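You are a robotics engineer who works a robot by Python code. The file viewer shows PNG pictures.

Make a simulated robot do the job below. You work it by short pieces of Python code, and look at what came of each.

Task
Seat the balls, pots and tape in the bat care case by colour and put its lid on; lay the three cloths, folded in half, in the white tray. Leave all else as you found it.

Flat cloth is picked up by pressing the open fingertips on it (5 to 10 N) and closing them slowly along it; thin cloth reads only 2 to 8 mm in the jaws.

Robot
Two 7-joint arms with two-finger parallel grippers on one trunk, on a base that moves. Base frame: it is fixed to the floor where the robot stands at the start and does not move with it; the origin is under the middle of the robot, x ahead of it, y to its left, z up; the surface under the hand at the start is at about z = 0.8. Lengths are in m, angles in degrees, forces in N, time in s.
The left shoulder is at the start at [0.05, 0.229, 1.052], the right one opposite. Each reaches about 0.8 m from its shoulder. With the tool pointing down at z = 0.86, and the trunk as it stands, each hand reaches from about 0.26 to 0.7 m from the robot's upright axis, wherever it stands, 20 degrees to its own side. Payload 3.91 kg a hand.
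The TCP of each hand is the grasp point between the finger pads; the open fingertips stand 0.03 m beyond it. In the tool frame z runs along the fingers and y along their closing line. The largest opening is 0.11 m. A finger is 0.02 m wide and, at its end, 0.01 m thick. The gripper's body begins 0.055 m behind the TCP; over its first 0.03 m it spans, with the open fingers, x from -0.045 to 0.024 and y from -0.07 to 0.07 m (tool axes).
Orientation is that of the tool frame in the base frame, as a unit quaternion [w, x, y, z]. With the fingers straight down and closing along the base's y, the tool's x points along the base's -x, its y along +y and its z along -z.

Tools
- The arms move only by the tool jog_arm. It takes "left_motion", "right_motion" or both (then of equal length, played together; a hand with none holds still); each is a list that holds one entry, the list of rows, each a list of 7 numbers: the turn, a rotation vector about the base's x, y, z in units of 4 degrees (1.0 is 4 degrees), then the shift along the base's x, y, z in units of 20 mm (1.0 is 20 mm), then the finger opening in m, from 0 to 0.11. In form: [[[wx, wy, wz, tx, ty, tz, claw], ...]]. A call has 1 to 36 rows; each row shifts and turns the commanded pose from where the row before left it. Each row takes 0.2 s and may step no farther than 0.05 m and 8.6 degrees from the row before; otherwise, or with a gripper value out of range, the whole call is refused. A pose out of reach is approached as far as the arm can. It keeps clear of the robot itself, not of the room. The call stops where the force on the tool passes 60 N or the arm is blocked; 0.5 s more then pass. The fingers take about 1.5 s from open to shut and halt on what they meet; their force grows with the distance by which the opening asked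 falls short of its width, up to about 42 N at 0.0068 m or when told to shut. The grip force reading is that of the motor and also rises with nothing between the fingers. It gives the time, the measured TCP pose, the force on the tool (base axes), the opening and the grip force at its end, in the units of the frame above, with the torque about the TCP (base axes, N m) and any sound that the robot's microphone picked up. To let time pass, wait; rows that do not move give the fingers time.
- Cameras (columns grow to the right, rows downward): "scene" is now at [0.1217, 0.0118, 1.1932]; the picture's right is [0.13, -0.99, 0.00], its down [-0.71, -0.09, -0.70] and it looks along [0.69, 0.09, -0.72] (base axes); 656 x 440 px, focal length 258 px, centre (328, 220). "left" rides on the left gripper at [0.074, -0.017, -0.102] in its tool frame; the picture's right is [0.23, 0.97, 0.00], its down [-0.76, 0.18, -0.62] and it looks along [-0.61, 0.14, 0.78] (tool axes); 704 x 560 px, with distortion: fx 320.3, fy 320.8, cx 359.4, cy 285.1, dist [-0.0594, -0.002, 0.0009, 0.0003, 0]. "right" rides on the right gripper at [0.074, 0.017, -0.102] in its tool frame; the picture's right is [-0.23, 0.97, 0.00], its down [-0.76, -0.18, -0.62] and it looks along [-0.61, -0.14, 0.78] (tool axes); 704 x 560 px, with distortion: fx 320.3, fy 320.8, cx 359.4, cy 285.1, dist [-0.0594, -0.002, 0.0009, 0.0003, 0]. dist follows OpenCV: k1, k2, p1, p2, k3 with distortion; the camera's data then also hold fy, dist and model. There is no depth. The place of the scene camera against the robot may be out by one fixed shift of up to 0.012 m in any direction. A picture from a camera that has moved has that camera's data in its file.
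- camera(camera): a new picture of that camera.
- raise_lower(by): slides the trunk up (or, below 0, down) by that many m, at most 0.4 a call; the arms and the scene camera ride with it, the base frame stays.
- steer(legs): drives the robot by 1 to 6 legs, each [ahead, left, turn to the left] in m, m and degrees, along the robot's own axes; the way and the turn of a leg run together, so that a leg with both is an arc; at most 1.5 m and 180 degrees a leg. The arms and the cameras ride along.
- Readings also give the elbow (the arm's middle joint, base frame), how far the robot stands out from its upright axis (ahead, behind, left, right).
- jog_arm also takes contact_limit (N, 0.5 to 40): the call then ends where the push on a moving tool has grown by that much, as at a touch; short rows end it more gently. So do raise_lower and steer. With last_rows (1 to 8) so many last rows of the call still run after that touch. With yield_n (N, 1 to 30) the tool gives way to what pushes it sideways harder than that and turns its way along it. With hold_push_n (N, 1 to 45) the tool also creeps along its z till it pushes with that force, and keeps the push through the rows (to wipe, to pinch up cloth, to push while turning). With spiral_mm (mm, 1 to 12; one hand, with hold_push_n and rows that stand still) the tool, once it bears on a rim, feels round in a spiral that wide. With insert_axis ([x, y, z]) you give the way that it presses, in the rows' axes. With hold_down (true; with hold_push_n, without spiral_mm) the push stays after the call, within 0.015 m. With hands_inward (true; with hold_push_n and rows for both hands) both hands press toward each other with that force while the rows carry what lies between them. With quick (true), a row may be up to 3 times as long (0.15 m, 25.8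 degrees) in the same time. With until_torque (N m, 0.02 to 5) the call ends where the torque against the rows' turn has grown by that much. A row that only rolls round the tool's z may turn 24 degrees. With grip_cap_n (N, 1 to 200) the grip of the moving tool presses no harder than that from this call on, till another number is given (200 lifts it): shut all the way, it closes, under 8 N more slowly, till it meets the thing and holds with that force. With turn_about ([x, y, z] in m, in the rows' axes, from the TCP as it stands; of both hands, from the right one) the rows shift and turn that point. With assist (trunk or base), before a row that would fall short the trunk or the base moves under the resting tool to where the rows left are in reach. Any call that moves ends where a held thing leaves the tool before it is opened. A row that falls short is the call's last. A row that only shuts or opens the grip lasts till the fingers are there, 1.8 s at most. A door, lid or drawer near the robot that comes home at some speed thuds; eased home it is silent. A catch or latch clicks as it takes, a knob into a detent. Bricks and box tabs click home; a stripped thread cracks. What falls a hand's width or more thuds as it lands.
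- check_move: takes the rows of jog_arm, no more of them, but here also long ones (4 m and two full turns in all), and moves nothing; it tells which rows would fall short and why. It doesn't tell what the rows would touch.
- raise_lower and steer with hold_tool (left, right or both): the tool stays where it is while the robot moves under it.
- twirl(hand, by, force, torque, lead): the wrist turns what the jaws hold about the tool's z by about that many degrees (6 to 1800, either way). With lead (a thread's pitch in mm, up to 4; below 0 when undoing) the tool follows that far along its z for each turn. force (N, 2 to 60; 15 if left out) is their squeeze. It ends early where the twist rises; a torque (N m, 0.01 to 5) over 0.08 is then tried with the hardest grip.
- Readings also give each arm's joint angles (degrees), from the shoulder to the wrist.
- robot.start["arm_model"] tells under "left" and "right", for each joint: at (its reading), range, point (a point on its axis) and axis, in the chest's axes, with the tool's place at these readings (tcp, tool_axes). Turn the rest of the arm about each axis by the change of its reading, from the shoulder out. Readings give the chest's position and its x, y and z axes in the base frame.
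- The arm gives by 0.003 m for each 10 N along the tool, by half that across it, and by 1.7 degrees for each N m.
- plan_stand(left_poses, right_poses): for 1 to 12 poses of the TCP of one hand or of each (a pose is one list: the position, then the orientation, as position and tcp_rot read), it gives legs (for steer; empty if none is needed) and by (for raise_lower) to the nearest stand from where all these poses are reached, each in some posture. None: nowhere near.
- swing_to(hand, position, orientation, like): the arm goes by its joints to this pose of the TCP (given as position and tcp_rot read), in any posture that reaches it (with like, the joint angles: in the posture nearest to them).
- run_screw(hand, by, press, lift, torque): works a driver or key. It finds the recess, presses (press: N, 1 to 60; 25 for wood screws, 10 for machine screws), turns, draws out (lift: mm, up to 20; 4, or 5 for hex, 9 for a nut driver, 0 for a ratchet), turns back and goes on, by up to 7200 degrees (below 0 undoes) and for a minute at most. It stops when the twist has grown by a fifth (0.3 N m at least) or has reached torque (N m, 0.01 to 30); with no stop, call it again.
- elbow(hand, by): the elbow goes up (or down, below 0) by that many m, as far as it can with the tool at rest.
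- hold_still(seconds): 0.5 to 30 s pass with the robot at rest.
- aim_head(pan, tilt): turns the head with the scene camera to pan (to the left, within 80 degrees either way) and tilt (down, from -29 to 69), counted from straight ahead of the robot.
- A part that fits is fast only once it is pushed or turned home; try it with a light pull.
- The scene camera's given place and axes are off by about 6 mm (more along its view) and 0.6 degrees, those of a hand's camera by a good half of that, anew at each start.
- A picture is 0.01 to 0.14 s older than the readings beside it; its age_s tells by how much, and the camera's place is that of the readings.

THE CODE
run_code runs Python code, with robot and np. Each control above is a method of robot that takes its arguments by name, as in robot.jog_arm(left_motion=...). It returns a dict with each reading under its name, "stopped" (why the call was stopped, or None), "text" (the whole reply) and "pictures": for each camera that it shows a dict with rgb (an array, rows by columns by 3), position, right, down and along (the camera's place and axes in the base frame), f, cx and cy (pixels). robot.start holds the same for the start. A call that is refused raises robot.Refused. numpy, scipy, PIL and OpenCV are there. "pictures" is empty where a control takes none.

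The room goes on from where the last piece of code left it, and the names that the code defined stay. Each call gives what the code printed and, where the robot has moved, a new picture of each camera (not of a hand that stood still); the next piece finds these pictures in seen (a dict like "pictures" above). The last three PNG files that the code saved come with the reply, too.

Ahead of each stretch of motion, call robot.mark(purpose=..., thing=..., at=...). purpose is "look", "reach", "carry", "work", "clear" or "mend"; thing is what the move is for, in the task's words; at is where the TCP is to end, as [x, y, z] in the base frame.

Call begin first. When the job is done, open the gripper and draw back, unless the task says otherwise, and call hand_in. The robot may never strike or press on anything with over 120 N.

Request:
begin()

```text
The code runs in /workdir/runs/start0.
time_s: 0.0
left_position: [0.4016, 0.2535, 0.9619]
left_tcp_rot: [0.002, 0.003, 1.0, 0.003]
left_ft_force: [0.0, 0.0, 0.0]
left_wrist_torque: [0.0, 0.0, 0.0]
left_width: 0.11
left_grasp_force: 0.1
left_joint angles: [110.8, 59.2, -95.9, 114.1, 104.3, -96.8, 54.7]
left_elbow: [0.215, 0.4851, 1.112]
right_position: [0.4044, -0.1061, 1.0137]
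right_tcp_rot: [-0.002, 0.004, 1.0, 0.0]
right_ft_force: [0.0, 0.0, 0.0]
right_wrist_torque: [0.0, 0.0, 0.0]
right_width: 0.11
right_grasp_force: 0.0
right_joint angles: [114.2, 33.5, -91.3, 104.5, -67.2, 96.6, -107.4]
right_elbow: [0.296, -0.3831, 1.1619]
trunk travel left (down, up): [-0.272, 0.231]
robot x, y, heading: [0.0031, 0.0011, 0.0]
stands out: [0.45, 0.3, 0.55, 0.44]
chest position: [-0.0, 0.0002, 1.0518]
chest axes: [[1.0, 0.0, 0.0], [0.0, 1.0, 0.0], [0.0, 0.0, 1.0]]
head pan, tilt: [7.3, 45.8]
at 0 s; pictures: scene, right, left
```

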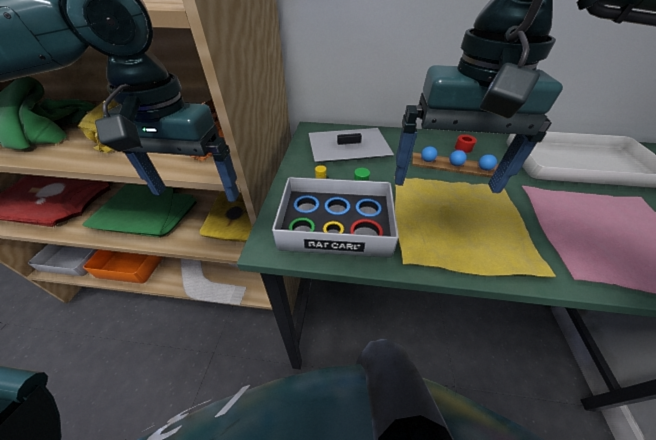

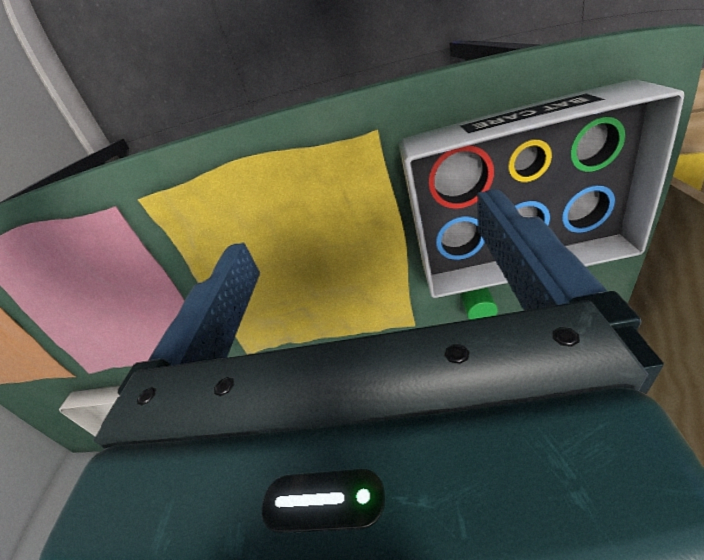

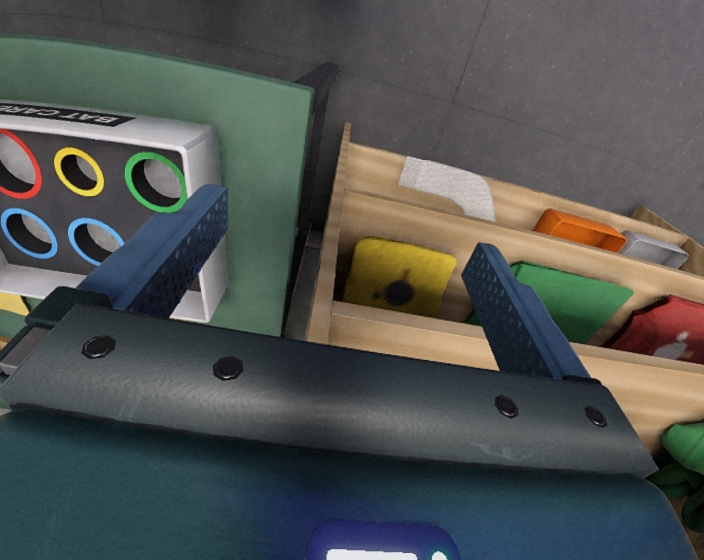

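```python
import cv2, json
from PIL import Image
S=robot.start
print(S.keys())
for k,v in S['pictures'].items():
    print(k,{a:b for a,b in v.items() if a!='rgb'})
print(S['arm_model'])
def save(pic,name,box=None,s=3):
    im=pic['rgb'] if isinstance(pic,dict) else pic
    if box: im=im[box[1]:box[3],box[0]:box[2]]
    im=cv2.resize(im,None,fx=s,fy=s,interpolation=cv2.INTER_CUBIC)
    Image.fromarray(im).save(name)
save(S['pictures']['scene'],'a.png',(230,100,656,320),3.5)
save(S['pictures']['right'],'b.png',None,2)
```

```text
dict_keys(['stopped', 'text', 'time_s', 'left_position', 'left_tcp_rot', 'left_ft_force', 'left_wrist_torque', 'left_width', 'left_grasp_force', 'left_joint angles', 'left_elbow', 'right_position', 'right_tcp_rot', 'right_ft_force', 'right_wrist_torque', 'right_width', 'right_grasp_force', 'right_joint angles', 'right_elbow', 'trunk travel left (down, up)', 'robot x, y, heading', 'stands out', 'chest position', 'chest axes', 'head pan, tilt', 'pictures', 'arm_model'])
scene {'position': array([0.1217, 0.0118, 1.1932]), 'right': array([ 0.1263, -0.992 ,  0.    ]), 'down': array([-0.7113, -0.0906, -0.697 ]), 'along': array([ 0.6914,  0.0881, -0.7171]), 'f': 257.5, 'cx': 328.0, 'cy': 220.0, 'age_s': 0.033}
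right {'position': array([ 0.3308, -0.0886,  1.1158]), 'right': array([2.364e-01, 9.716e-01, 6.000e-04]), 'down': array([ 0.7623, -0.1859,  0.6201]), 'along': array([ 0.6026, -0.1461, -0.7846]), 'f': 320.3, 'cx': 359.4, 'cy': 285.1, 'fy': 320.8, 'dist': array([-0.0594, -0.002 ,  0.0009,  0.0003,  0.    ]), 'model': 'radial', 'age_s': 0.039}
left {'position': array([0.3267, 0.2362, 1.063 ]), 'right': array([-0.2215,  0.9751,  0.0061]), 'down': array([0.7609, 0.169 , 0.6264]), 'along': array([ 0.6098,  0.1434, -0.7794]), 'f': 320.3, 'cx': 359.4, 'cy': 285.1, 'fy': 320.8, 'dist': array([-0.0594, -0.002 ,  0.0009,  0.0003,  0.    ]), 'model': 'radial', 'age_s': 0.023}
{'left': {'at': [110.81, 59.24, -95.91, 114.06, 104.28, -96.75, 54.74], 'range': [[-66.0, 170.0], [-23.0, 147.0], [-147.0, 147.0], [2.0, 144.0], [-164.0, 164.0], [-115.0, 115.0], [-172.0, 172.0]], 'point': [[0.05, 0.1646, 0.0], [0.05, 0.229, 0.0], [0.0945, 0.3089, 0.0169], [0.2149, 0.4852, 0.0605], [0.285, 0.4185, 0.0766], [0.4009, 0.2523, 0.1001], [0.4011, 0.2526, 0.0451]], 'axis': [[0.0, -1.0, 0.0], [-0.3554, 0.0, 0.9347], [-0.478, -0.8593, -0.1817], [0.2708, 0.0526, -0.9612], [-0.5681, 0.8148, -0.1154], [-0.8199, -0.5725, -0.0058], [-0.0035, -0.0051, 1.0]], 'slides': [False, False, False, False, False, False, False], 'tcp': [0.4015, 0.2533, -0.0899], 'tool_axes': [[-1.0, 0.0058, -0.0035], [0.0058, 1.0, 0.0051], [0.0035, 0.0051, -1.0]]}, 'right': {'at': [114.23, 33.48, -91.29, 104.48, -67.17, 96.58, -107.37], 'range': [[-66.0, 170.0], [-23.0, 147.0], [-147.0, 147.0], [2.0, 144.0], [-164.0, 164.0], [-115.0, 115.0], [-172.0, 172.0]], 'point': [[0.05, -0.1646, 0.0], [0.05, -0.229, 0.0], [0.1207, -0.2803, 0.0318], [0.296, -0.3833, 0.1102], [0.3427, -0.2991, 0.1288], [0.405, -0.1062, 0.152], [0.4049, -0.1062, 0.097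]], 'axis': [[0.0, -1.0, 0.0], [0.4104, 0.0, -0.9119], [0.7606, -0.5516, 0.3423], [-0.3989, 0.0188, 0.9168], [0.3057, 0.9453, 0.1136], [-0.9516, 0.3073, 0.0029], [-0.0031, -0.0001, -1.0]], 'slides': [False, False, False, False, False, False, False], 'tcp': [0.4044, -0.1062, -0.038], 'tool_axes': [[-1.0, 0.0091, 0.0031], [0.0091, 1.0, -0.0001], [-0.0031, -0.0001, -1.0]]}}
at 0 s; pictures: a.png, b.png
```

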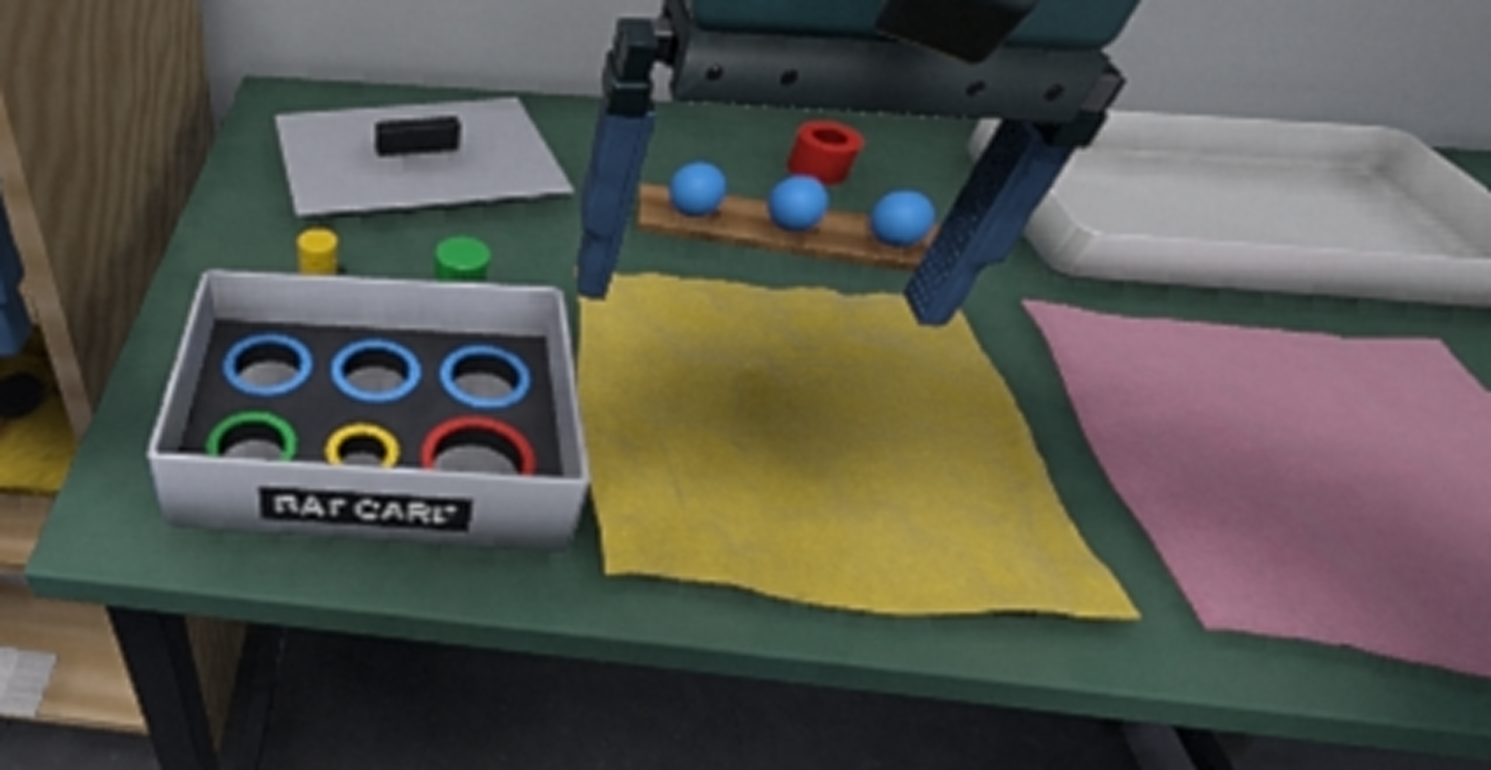

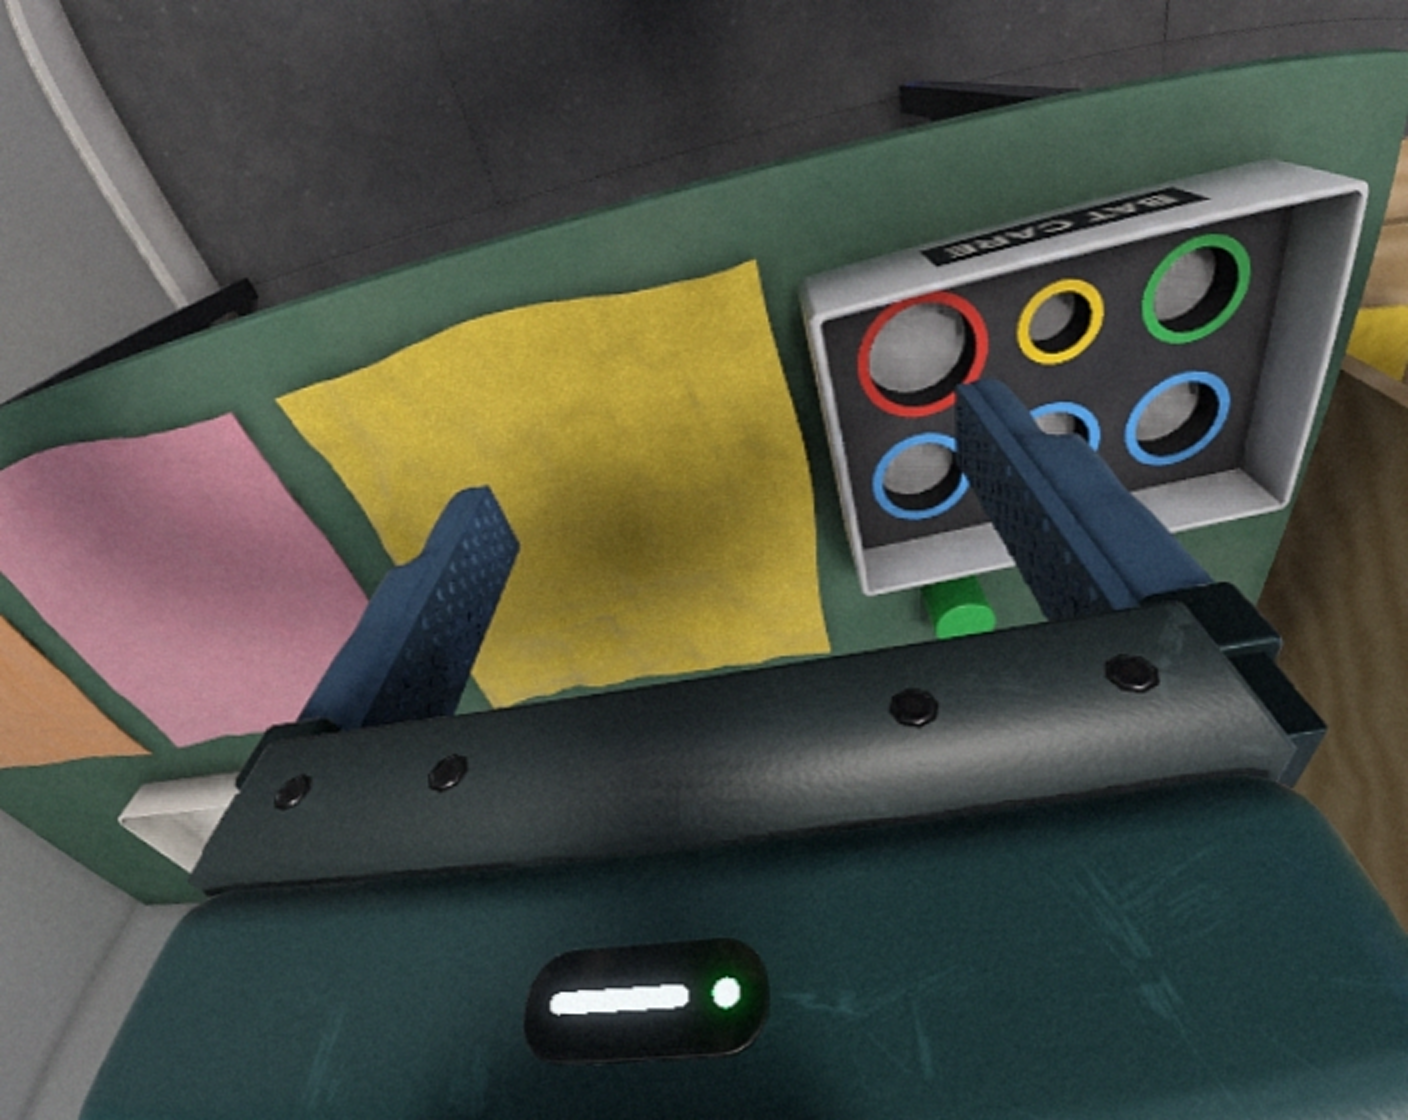

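```python
from scipy.spatial.transform import Rotation as Rot
np.set_printoptions(precision=4,suppress=True,linewidth=150)
def Kof(p): return np.array([[p['f'],0,p['cx']],[0,p.get('fy',p['f']),p['cy']],[0,0,1.]])
def ray(p,uv):
    d=np.array(p.get('dist',np.zeros(5)),float)
    x=cv2.undistortPointsIter(np.array([[uv]],float),Kof(p),d,None,None,(3,100,1e-9))[0,0]
    v=x[0]*p['right']+x[1]*p['down']+p['along']
    return np.array(p['position']),v/np.linalg.norm(v)
def onz(p,uv,z):
    o,v=ray(p,uv); return o+v*(z-o[2])/v[2]
def proj(p,X):
    X=np.atleast_2d(X)-p['position']
    C=np.stack([X@p['right'],X@p['down'],X@p['along']],1)
    return cv2.projectPoints(C.astype(float),np.zeros(3),np.zeros(3),Kof(p),np.array(p.get('dist',np.zeros(5)),float))[0][:,0]
def tri(*obs):
    A=np.zeros((3,3));b=np.zeros(3);rs=[]
    for p,uv in obs:
        o,v=ray(p,uv);M=np.eye(3)-np.outer(v,v);A+=M;b+=M@o;rs.append((o,M))
    X=np.linalg.solve(A,b)
    return X,[round(float(np.linalg.norm(M@(X-o))),4) for o,M in rs]
P0=S['pictures']; sc,rc,lc=P0['scene'],P0['right'],P0['left']
def a(u,v): return (230+(u+.5)/3.5-.5,100+(v+.5)/3.5-.5)
def b(u,v): return ((u+.5)/2-.5,(v+.5)/2-.5)
print('yc near left',tri((sc,a(606,573)),(rc,b(756,260))))
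print('yc near right',tri((sc,a(1140,618)),(rc,b(276,400))))
print('pink near left',tri((sc,a(1207,629)),(rc,b(232,413))))
print('pink far left',tri((sc,a(1022,300)),(rc,b(178,746))))
print('case rim NL',tri((sc,a(152,455)),(rc,b(1366,186))))
print('case rim NR',tri((sc,a(587,482)),(rc,b(817,319))))
print('case rim FR',tri((sc,a(562,288)),(rc,b(866,595))))
print('case rim FL',tri((sc,a(204,271)),(rc,b(1287,507))))
print('green ring',tri((sc,a(252,441)),(rc,b(1196,289)),(lc,(156,182))))
print('yellow ring',tri((sc,a(362,448)),(rc,b(1060,321)),(lc,(79,172))))
print('red ring',tri((sc,a(479,454)),(rc,b(923,353))))
print('blue L',tri((sc,a(267,365)),(rc,b(1177,418))))
print('blue M',tri((sc,a(375,371)),(lc,(29,233))))
print('blue R',tri((sc,a(484,377)),(rc,b(922,475))))
print('green top',tri((sc,a(462,251)),(rc,b(964,619))))
save(lc,'c.png',None,2)
```

```text
yc near left (array([ 0.3983, -0.0872,  0.813 ]), [0.001, 0.001])
yc near right (array([ 0.3992, -0.3339,  0.8205]), [0.0004, 0.0004])
pink near left (array([ 0.4001, -0.3663,  0.8159]), [0.0009, 0.0009])
pink far left (array([ 0.3687, -0.1673,  1.0469]), [0.0241, 0.0241])
case rim NL (array([0.4078, 0.1443, 0.8583]), [0.0012, 0.0012])
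case rim NR (array([ 0.4137, -0.0689,  0.8632]), [0.0008, 0.0008])
case rim FR (array([ 0.5584, -0.0635,  0.8664]), [0.0029, 0.0029])
case rim FL (array([0.5616, 0.1544, 0.8556]), [0.0028, 0.0028])
green ring (array([0.4488, 0.1034, 0.8268]), [0.0038, 0.0023, 0.0023])
yellow ring (array([0.4513, 0.0426, 0.8269]), [0.0037, 0.0025, 0.002])
red ring (array([ 0.45  , -0.021 ,  0.8345]), [0.0028, 0.0028])
blue L (array([0.5176, 0.1083, 0.8224]), [0.0027, 0.0027])
blue M (array([0.4695, 0.0389, 0.8786]), [0.0046, 0.0046])
blue R (array([ 0.5185, -0.0231,  0.8272]), [0.003, 0.003])
green top (array([ 0.6113, -0.006 ,  0.8472]), [0.0059, 0.0059])
at 0 s; pictures: c.png
```

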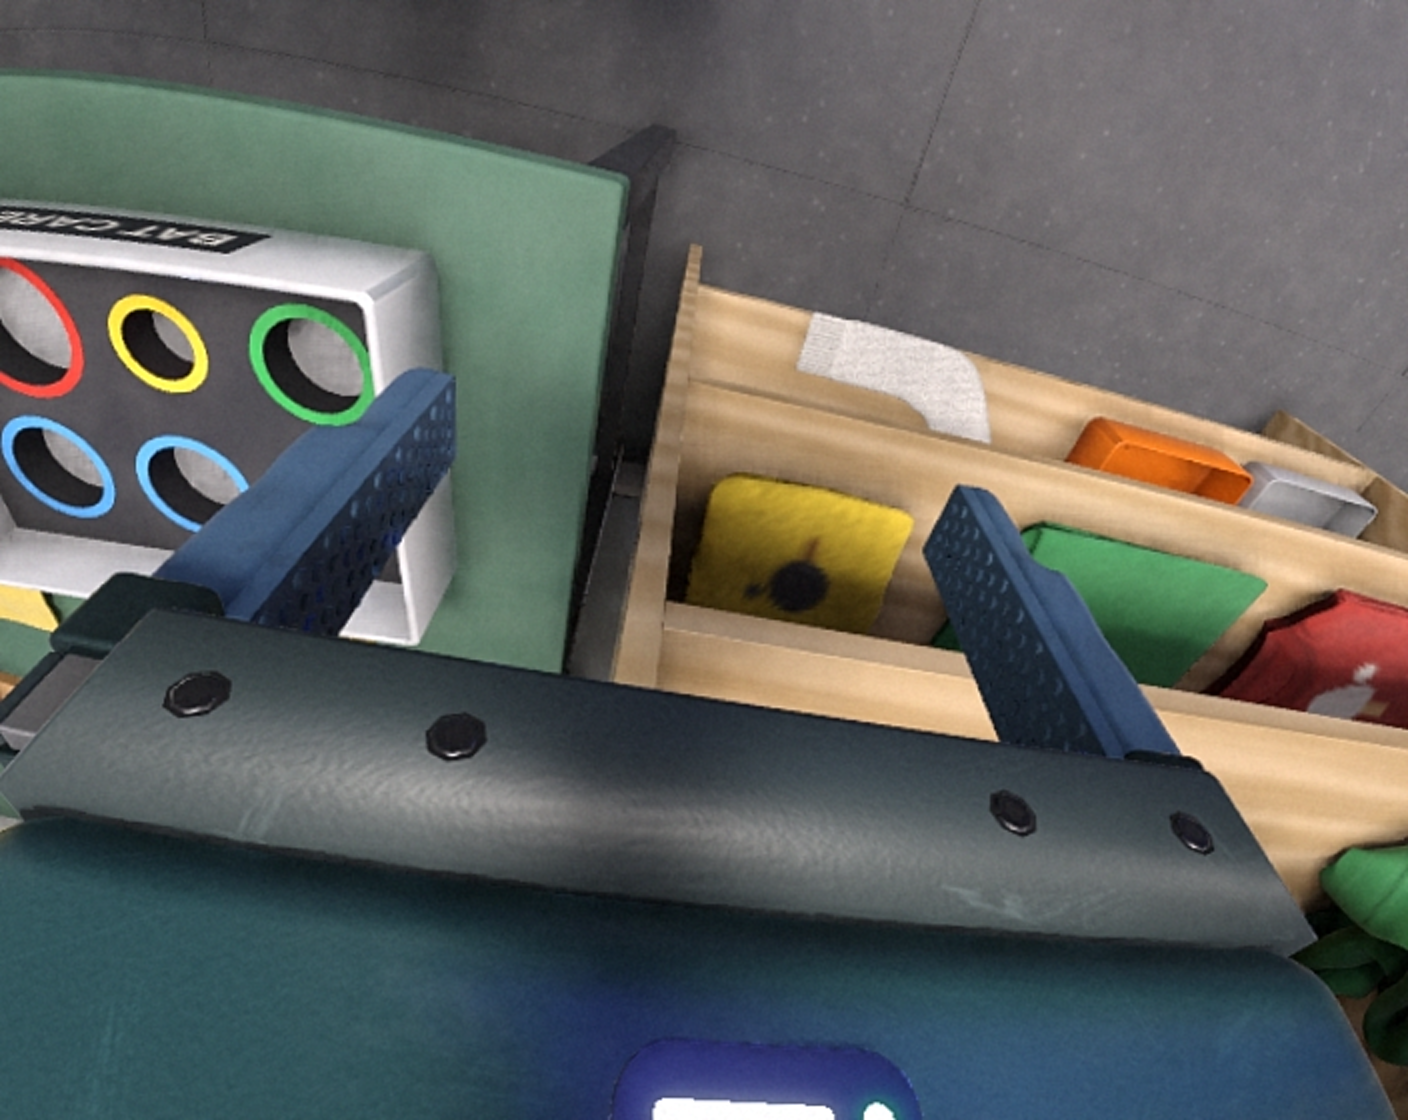

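```python
robot.mark(purpose="look",thing="cloths and white tray",at=[0.4044,-0.1061,1.0137])
r=robot.aim_head(pan=-32,tilt=42)
print(r['text'])
sc2=robot.camera(camera='scene')['pictures']['scene']
print({a_:b_ for a_,b_ in sc2.items() if a_!='rgb'})
save(sc2,'a.png',None,2.2)
```

```text
time_s: 1.5
left_position: [0.4016, 0.2535, 0.9619]
left_tcp_rot: [0.002, 0.003, 1.0, 0.003]
left_ft_force: [-0.1, 0.0, 0.0]
left_wrist_torque: [-0.01, -0.01, 0.0]
left_width: 0.11
left_grasp_force: 0.1
left_joint angles: [110.8, 59.2, -95.9, 114.1, 104.3, -96.8, 54.7]
left_elbow: [0.215, 0.4851, 1.112]
right_position: [0.4044, -0.1061, 1.0136]
right_tcp_rot: [-0.002, 0.004, 1.0, 0.0]
right_ft_force: [0.0, -0.1, 0.1]
right_wrist_torque: [0.01, 0.0, 0.0]
right_width: 0.11
right_grasp_force: 0.0
right_joint angles: [114.2, 33.5, -91.3, 104.5, -67.2, 96.6, -107.4]
right_elbow: [0.296, -0.3831, 1.1619]
trunk travel left (down, up): [-0.272, 0.231]
robot x, y, heading: [0.0031, 0.0011, 0.0]
stands out: [0.45, 0.3, 0.55, 0.44]
chest position: [-0.0, 0.0002, 1.0518]
chest axes: [[1.0, 0.0, 0.0], [0.0, 1.0, 0.0], [0.0, 0.0, 1.0]]
head pan, tilt: [-32.0, 42.0]
{'position': array([ 0.1115, -0.0514,  1.1995]), 'right': array([-0.5306, -0.8476,  0.    ]), 'down': array([-0.5673,  0.3552, -0.743 ]), 'along': array([ 0.6297, -0.3942, -0.6693]), 'f': 257.5, 'cx': 328.0, 'cy': 220.0, 'age_s': 0.032}
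at 1 s; pictures: scene, a.png
```

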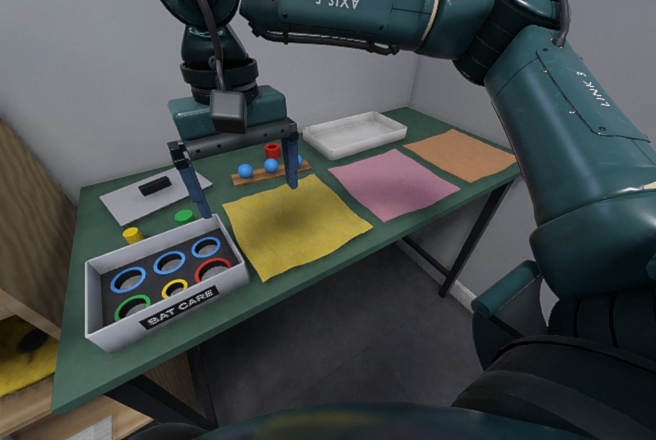

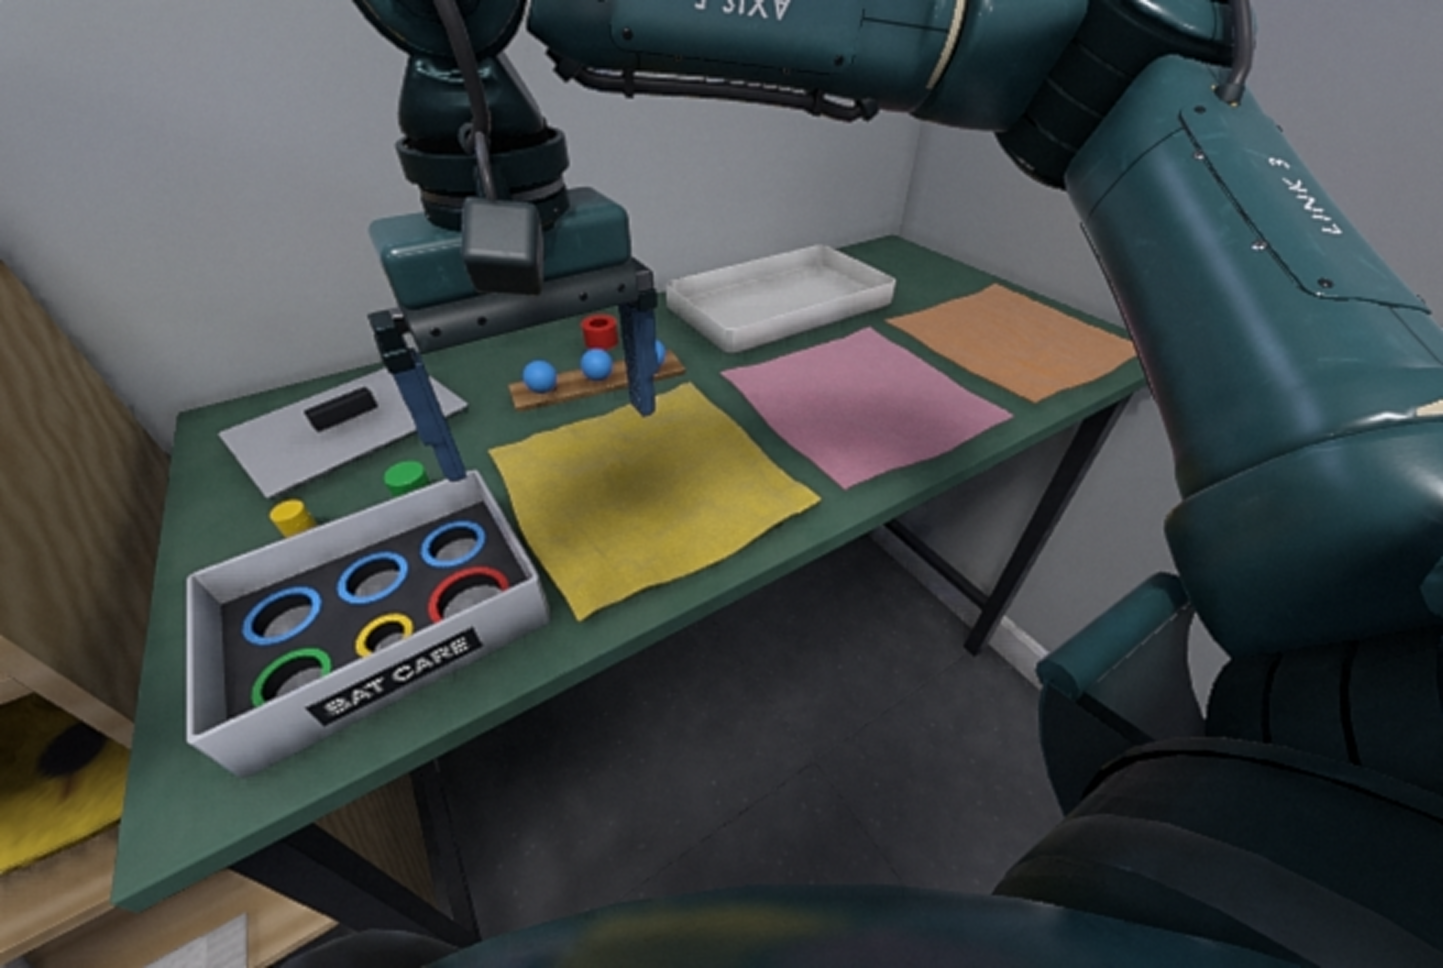

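```python
def ortho(p,z,xr,yr,res=0.001,grid=0.05,name=None):
    xs=np.arange(xr[1],xr[0],-res); ys=np.arange(yr[1],yr[0],-res)
    X,Y=np.meshgrid(xs,ys,indexing='ij')
    Pw=np.stack([X.ravel(),Y.ravel(),np.full(X.size,z)],1)-p['position']
    C=np.stack([Pw@p['right'],Pw@p['down'],Pw@p['along']],1)
    x=C[:,0]/C[:,2];y=C[:,1]/C[:,2]
    d=np.array(p.get('dist',np.zeros(5)));r2=x*x+y*y
    k=1+d[0]*r2+d[1]*r2*r2
    xd=x*k+2*d[2]*x*y+d[3]*(r2+2*x*x);yd=y*k+d[2]*(r2+2*y*y)+2*d[3]*x*y
    u=p['f']*xd+p['cx'];v=p.get('fy',p['f'])*yd+p['cy']
    bad=(C[:,2]<0.01)|(r2>3.5);u[bad]=-10
    im=cv2.remap(p['rgb'],u.reshape(X.shape).astype('f4'),v.reshape(X.shape).astype('f4'),cv2.INTER_CUBIC)
    raw=im.copy()
    if grid:
        ov=im.copy()
        for gx in np.arange(np.ceil(xr[0]/grid)*grid,xr[1],grid):
            i=int(round((xr[1]-gx)/res));cv2.line(ov,(0,i),(im.shape[1],i),(255,255,255),1)
        for gy in np.arange(np.ceil(yr[0]/grid)*grid,yr[1],grid):
            j=int(round((yr[1]-gy)/res));cv2.line(ov,(j,0),(j,im.shape[0]),(255,255,255),1)
        im=cv2.addWeighted(ov,0.3,im,0.7,0)
        for gx in np.arange(np.ceil(xr[0]/grid)*grid,xr[1],grid):
            i=int(round((xr[1]-gx)/res));cv2.putText(im,'%.2f'%gx,(2,i-2),0,0.4,(255,255,0),1)
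        for gy in np.arange(np.ceil(yr[0]/grid)*grid,yr[1],grid):
            j=int(round((yr[1]-gy)/res));cv2.putText(im,'%.2f'%gy,(j+1,12),0,0.4,(255,255,0),1)
    if name: Image.fromarray(im).save(name)
    return raw
ortho(sc,0.805,(0.3,0.95),(-0.8,0.3),0.0008,name='a.png')
ortho(sc2,0.805,(0.3,0.95),(-1.15,0.3),0.001,name='b.png')
ortho(rc,0.805,(0.3,0.95),(-1.15,0.3),0.001,name='c.png');
```

```text
at 1 s; pictures: a.png, b.png, c.png
```

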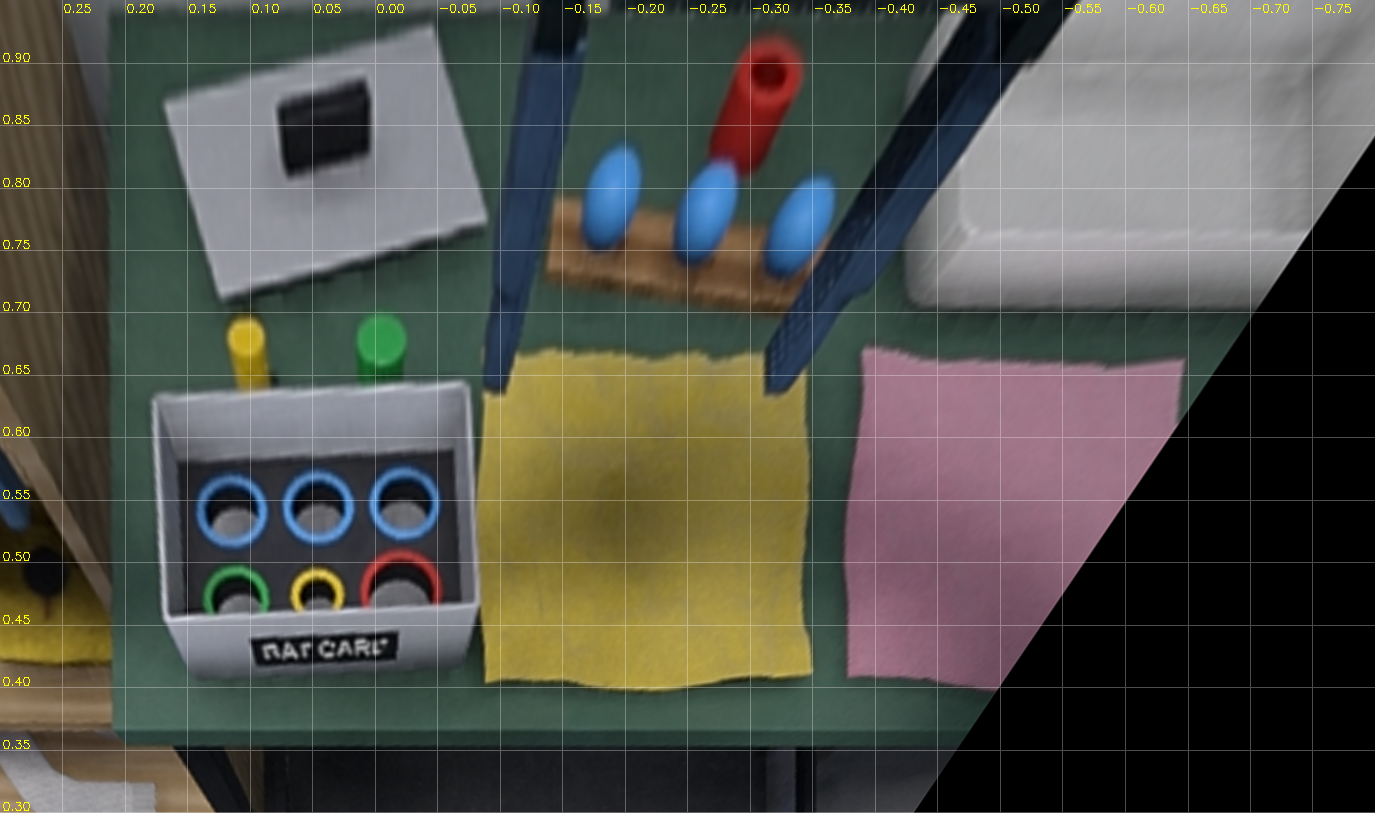

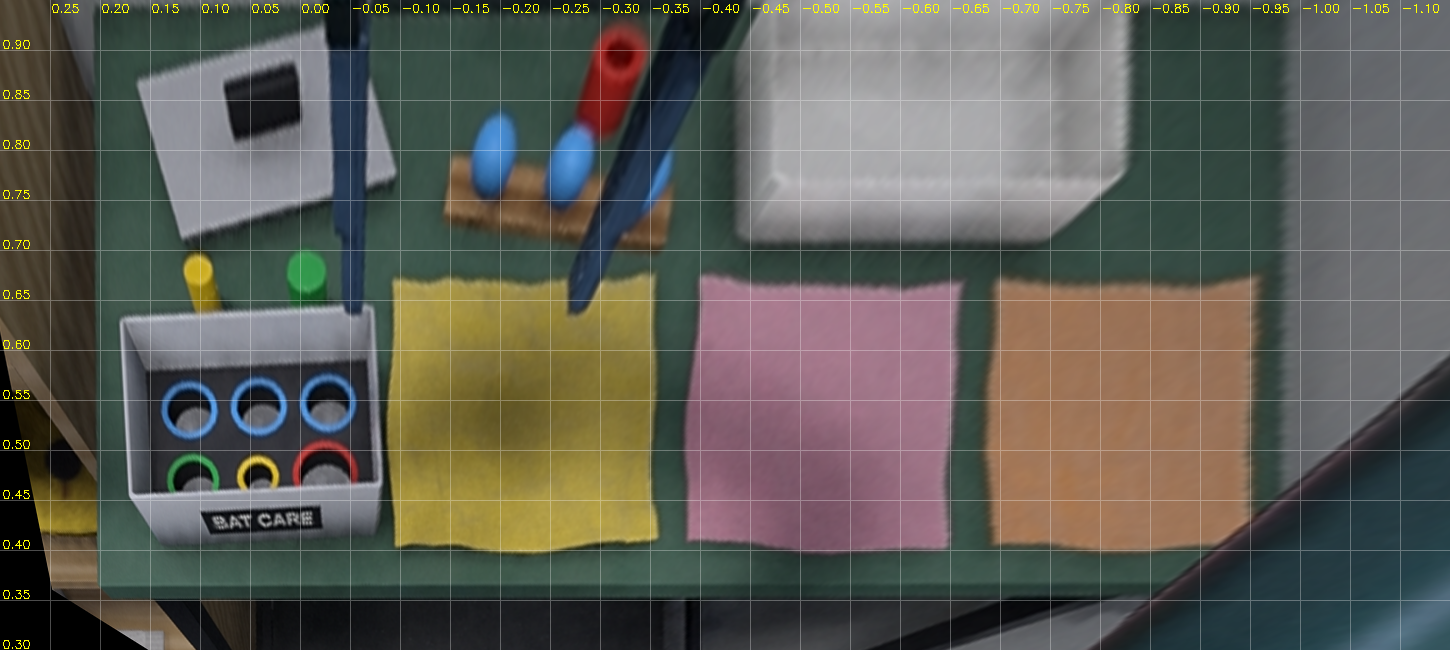

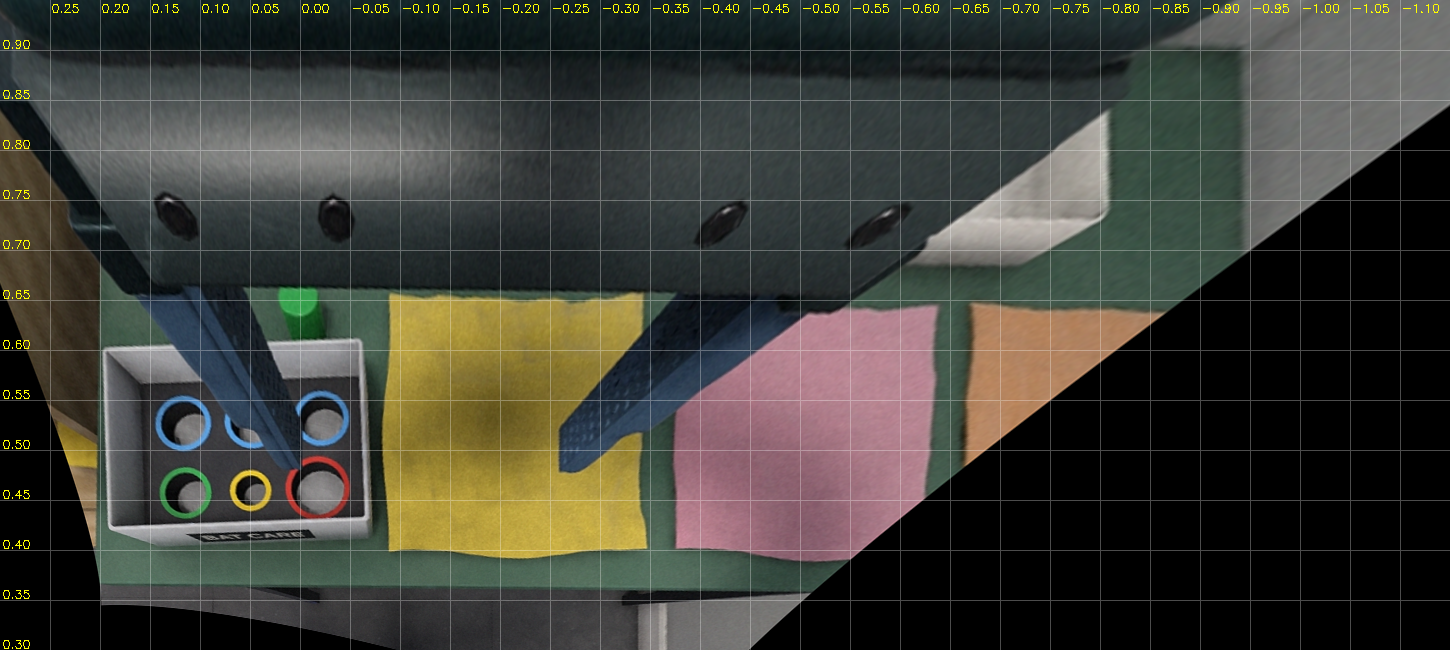

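```python
def R_of(q): return Rot.from_quat([q[1],q[2],q[3],q[0]])
def q_of(R):
    q=R.as_quat(); return [float(q[3]),float(q[0]),float(q[1]),float(q[2])]
Rdown=R_of([0,0,1,0])
def Rt(yaw=0,pitch=0,roll=0):
    # yaw about the tool's vertical first, then pitch (fingers toward +x) and roll (fingers toward +y)
    return Rot.from_euler('x',roll,degrees=True)*Rot.from_euler('y',-pitch,degrees=True)*Rot.from_euler('z',yaw,degrees=True)*Rdown
for h,p in (('right',rc),('left',lc)):
    Rr=R_of(S[h+'_tcp_rot']);T=np.array(S[h+'_position'])
    im=cv2.resize(p['rgb'],None,fx=4,fy=4,interpolation=cv2.INTER_CUBIC)
    for sy in (-1,1):
        for sx in (-1,1):
            for yy in (0.055,0.065):
                for zz in (0.03,0.0):
                    uv=proj(p,T+Rr.apply([sx*0.01,sy*yy,zz]))[0]
                    cv2.circle(im,(int(uv[0]*4+2),int(uv[1]*4+2)),3,(255,0,0) if zz else (255,255,0),-1)
    Image.fromarray(im[600:1600,400:2400]).save(h+'.png')
def pose(p,R): return [float(x) for x in p]+q_of(R)
for name,ps in {'tape':[pose([0.81,-0.27,0.85],Rt())],'all':[pose([0.81,-0.27,0.85],Rt()),pose([0.80,0.04,0.85],Rt()),pose([0.45,0.10,0.87],Rt())],'far':[pose([0.88,-0.27,0.85],Rt())],'far2':[pose([0.88,-0.6,0.85],Rt())]}.items():
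    try: print(name,robot.plan_stand(right_poses=ps)['text'])
    except Exception as e: print(name,e)
```

```text
tape legs: [[0.15, -0.075, 0.0], [0.0, 0.0, 30.0]]
by: 0.0
all legs: [[0.15, -0.075, 0.0], [0.0, 0.0, 60.0]]
by: 0.0
far legs: [[0.15, -0.15, 0.0], [0.0, 0.0, 60.0]]
by: 0.0
far2 legs: [[0.15, -0.45, 0.0], [0.0, 0.0, 60.0]]
by: 0.0
at 1 s; pictures: scene, right.png, left.png
```

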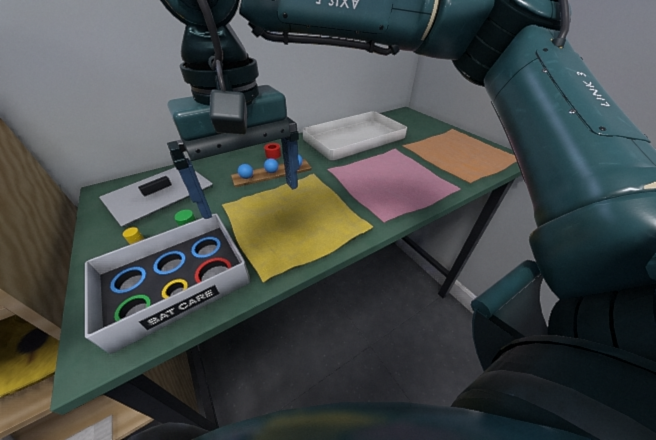

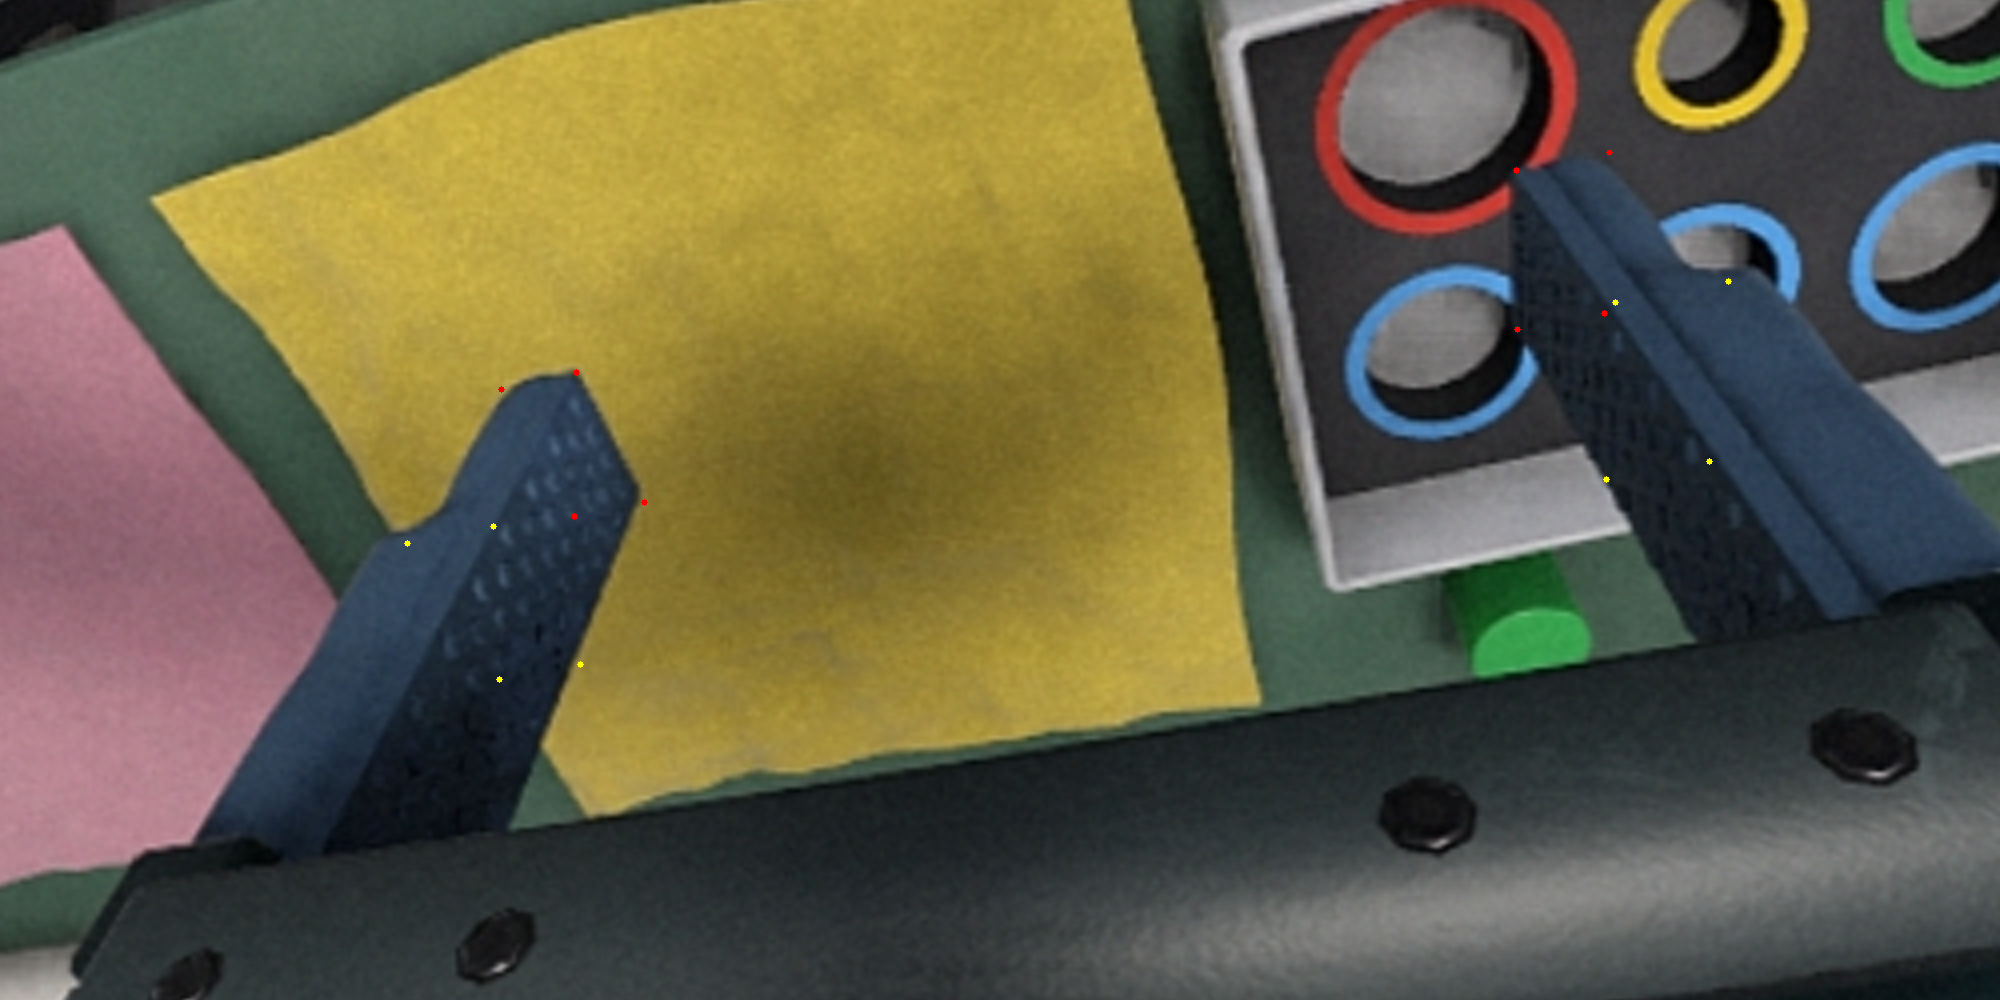

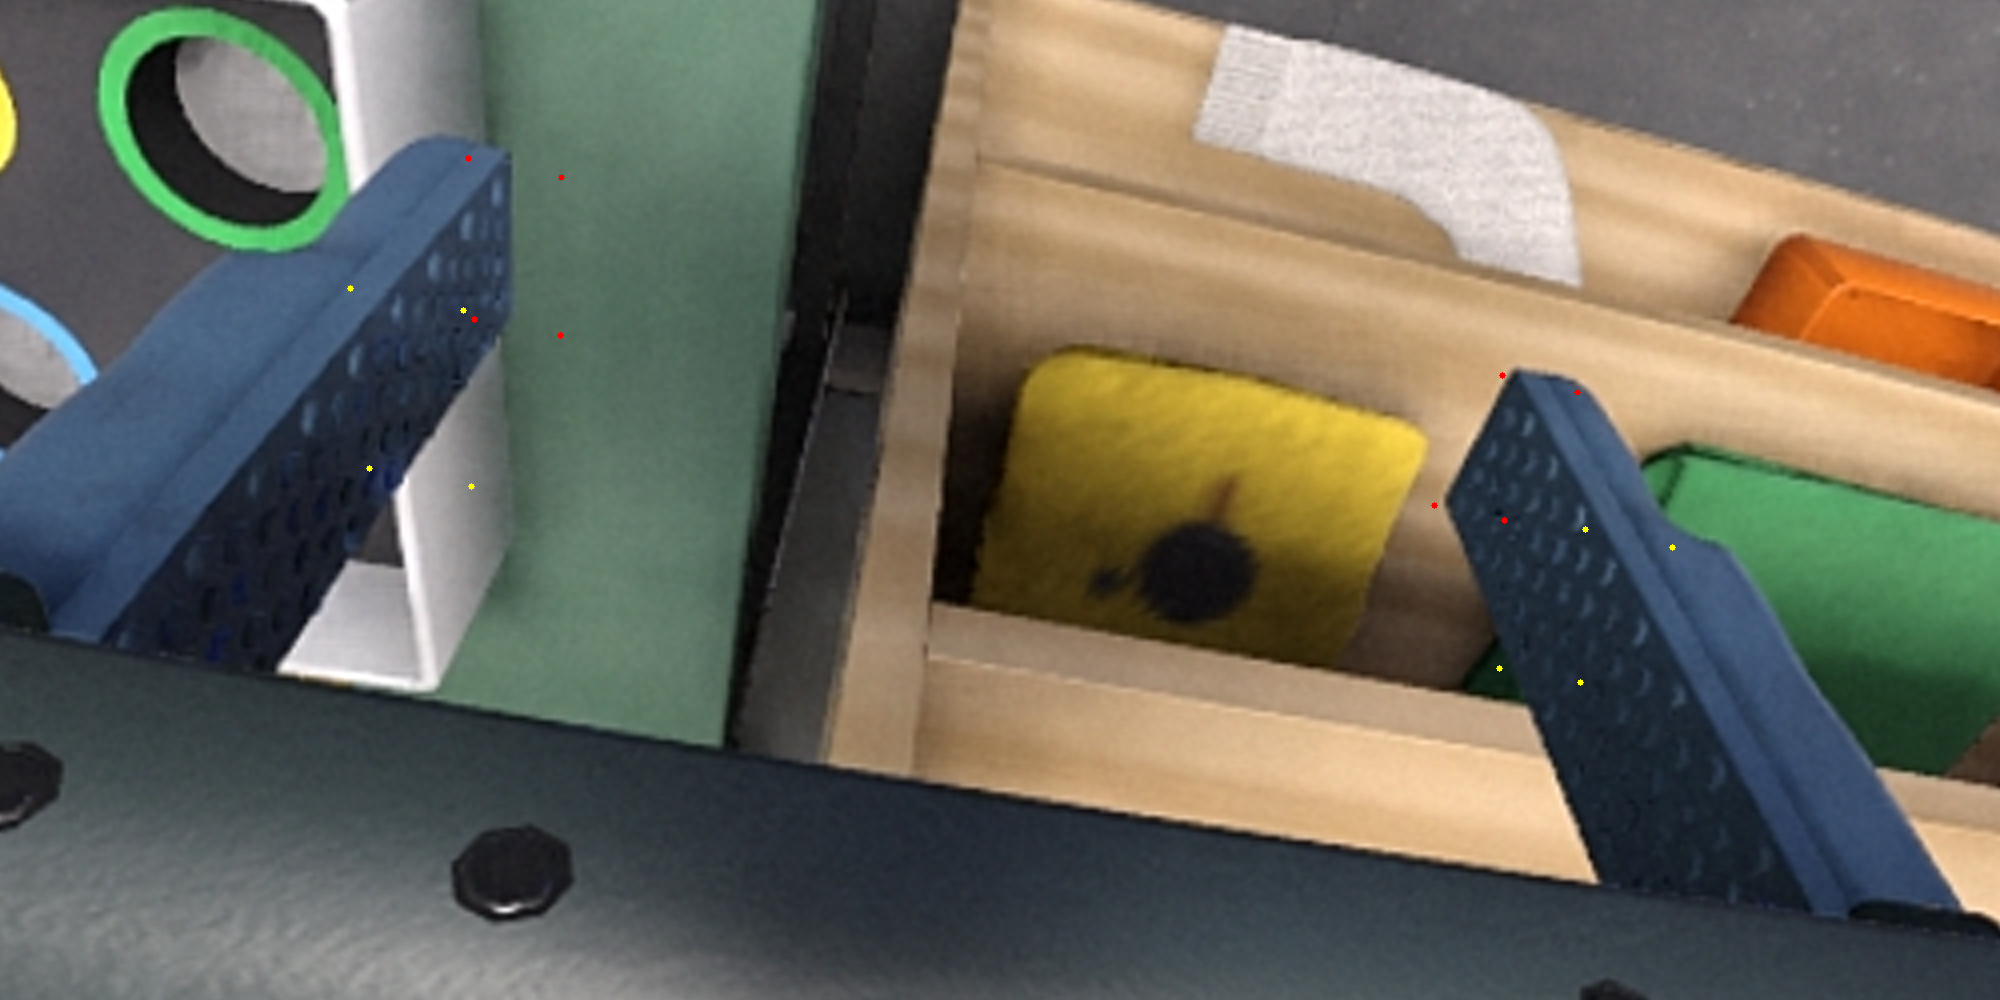

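```python
save(sc,'a.png',(150,0,330,330),4)
save(sc2,'b.png',(70,90,430,360),4)
for uv in [(347,123),(344,150),(335,210),(322,280),(308,340),(330,340)]:
    o,v=ray(lc,uv);print(uv,o[:2],np.degrees(np.arctan2(v[1],v[0])),onz(lc,uv,0))
```

```text
(347, 123) [0.3267 0.2362] 4.533168227965 [0.546  0.2536 0.    ]
(344, 150) [0.3267 0.2362] 4.604152962619522 [0.6275 0.2604 0.    ]
(335, 210) [0.3267 0.2362] 3.7124123438491545 [0.8402 0.2695 0.    ]
(322, 280) [0.3267 0.2362] 2.4555502893375656 [1.1657 0.2722 0.    ]
(308, 340) [0.3267 0.2362] 1.1386111362410087 [1.5527 0.2606 0.    ]
(330, 340) [0.3267 0.2362] 6.203709703593524 [1.5289 0.3669 0.    ]
at 1 s; pictures: a.png, b.png
```

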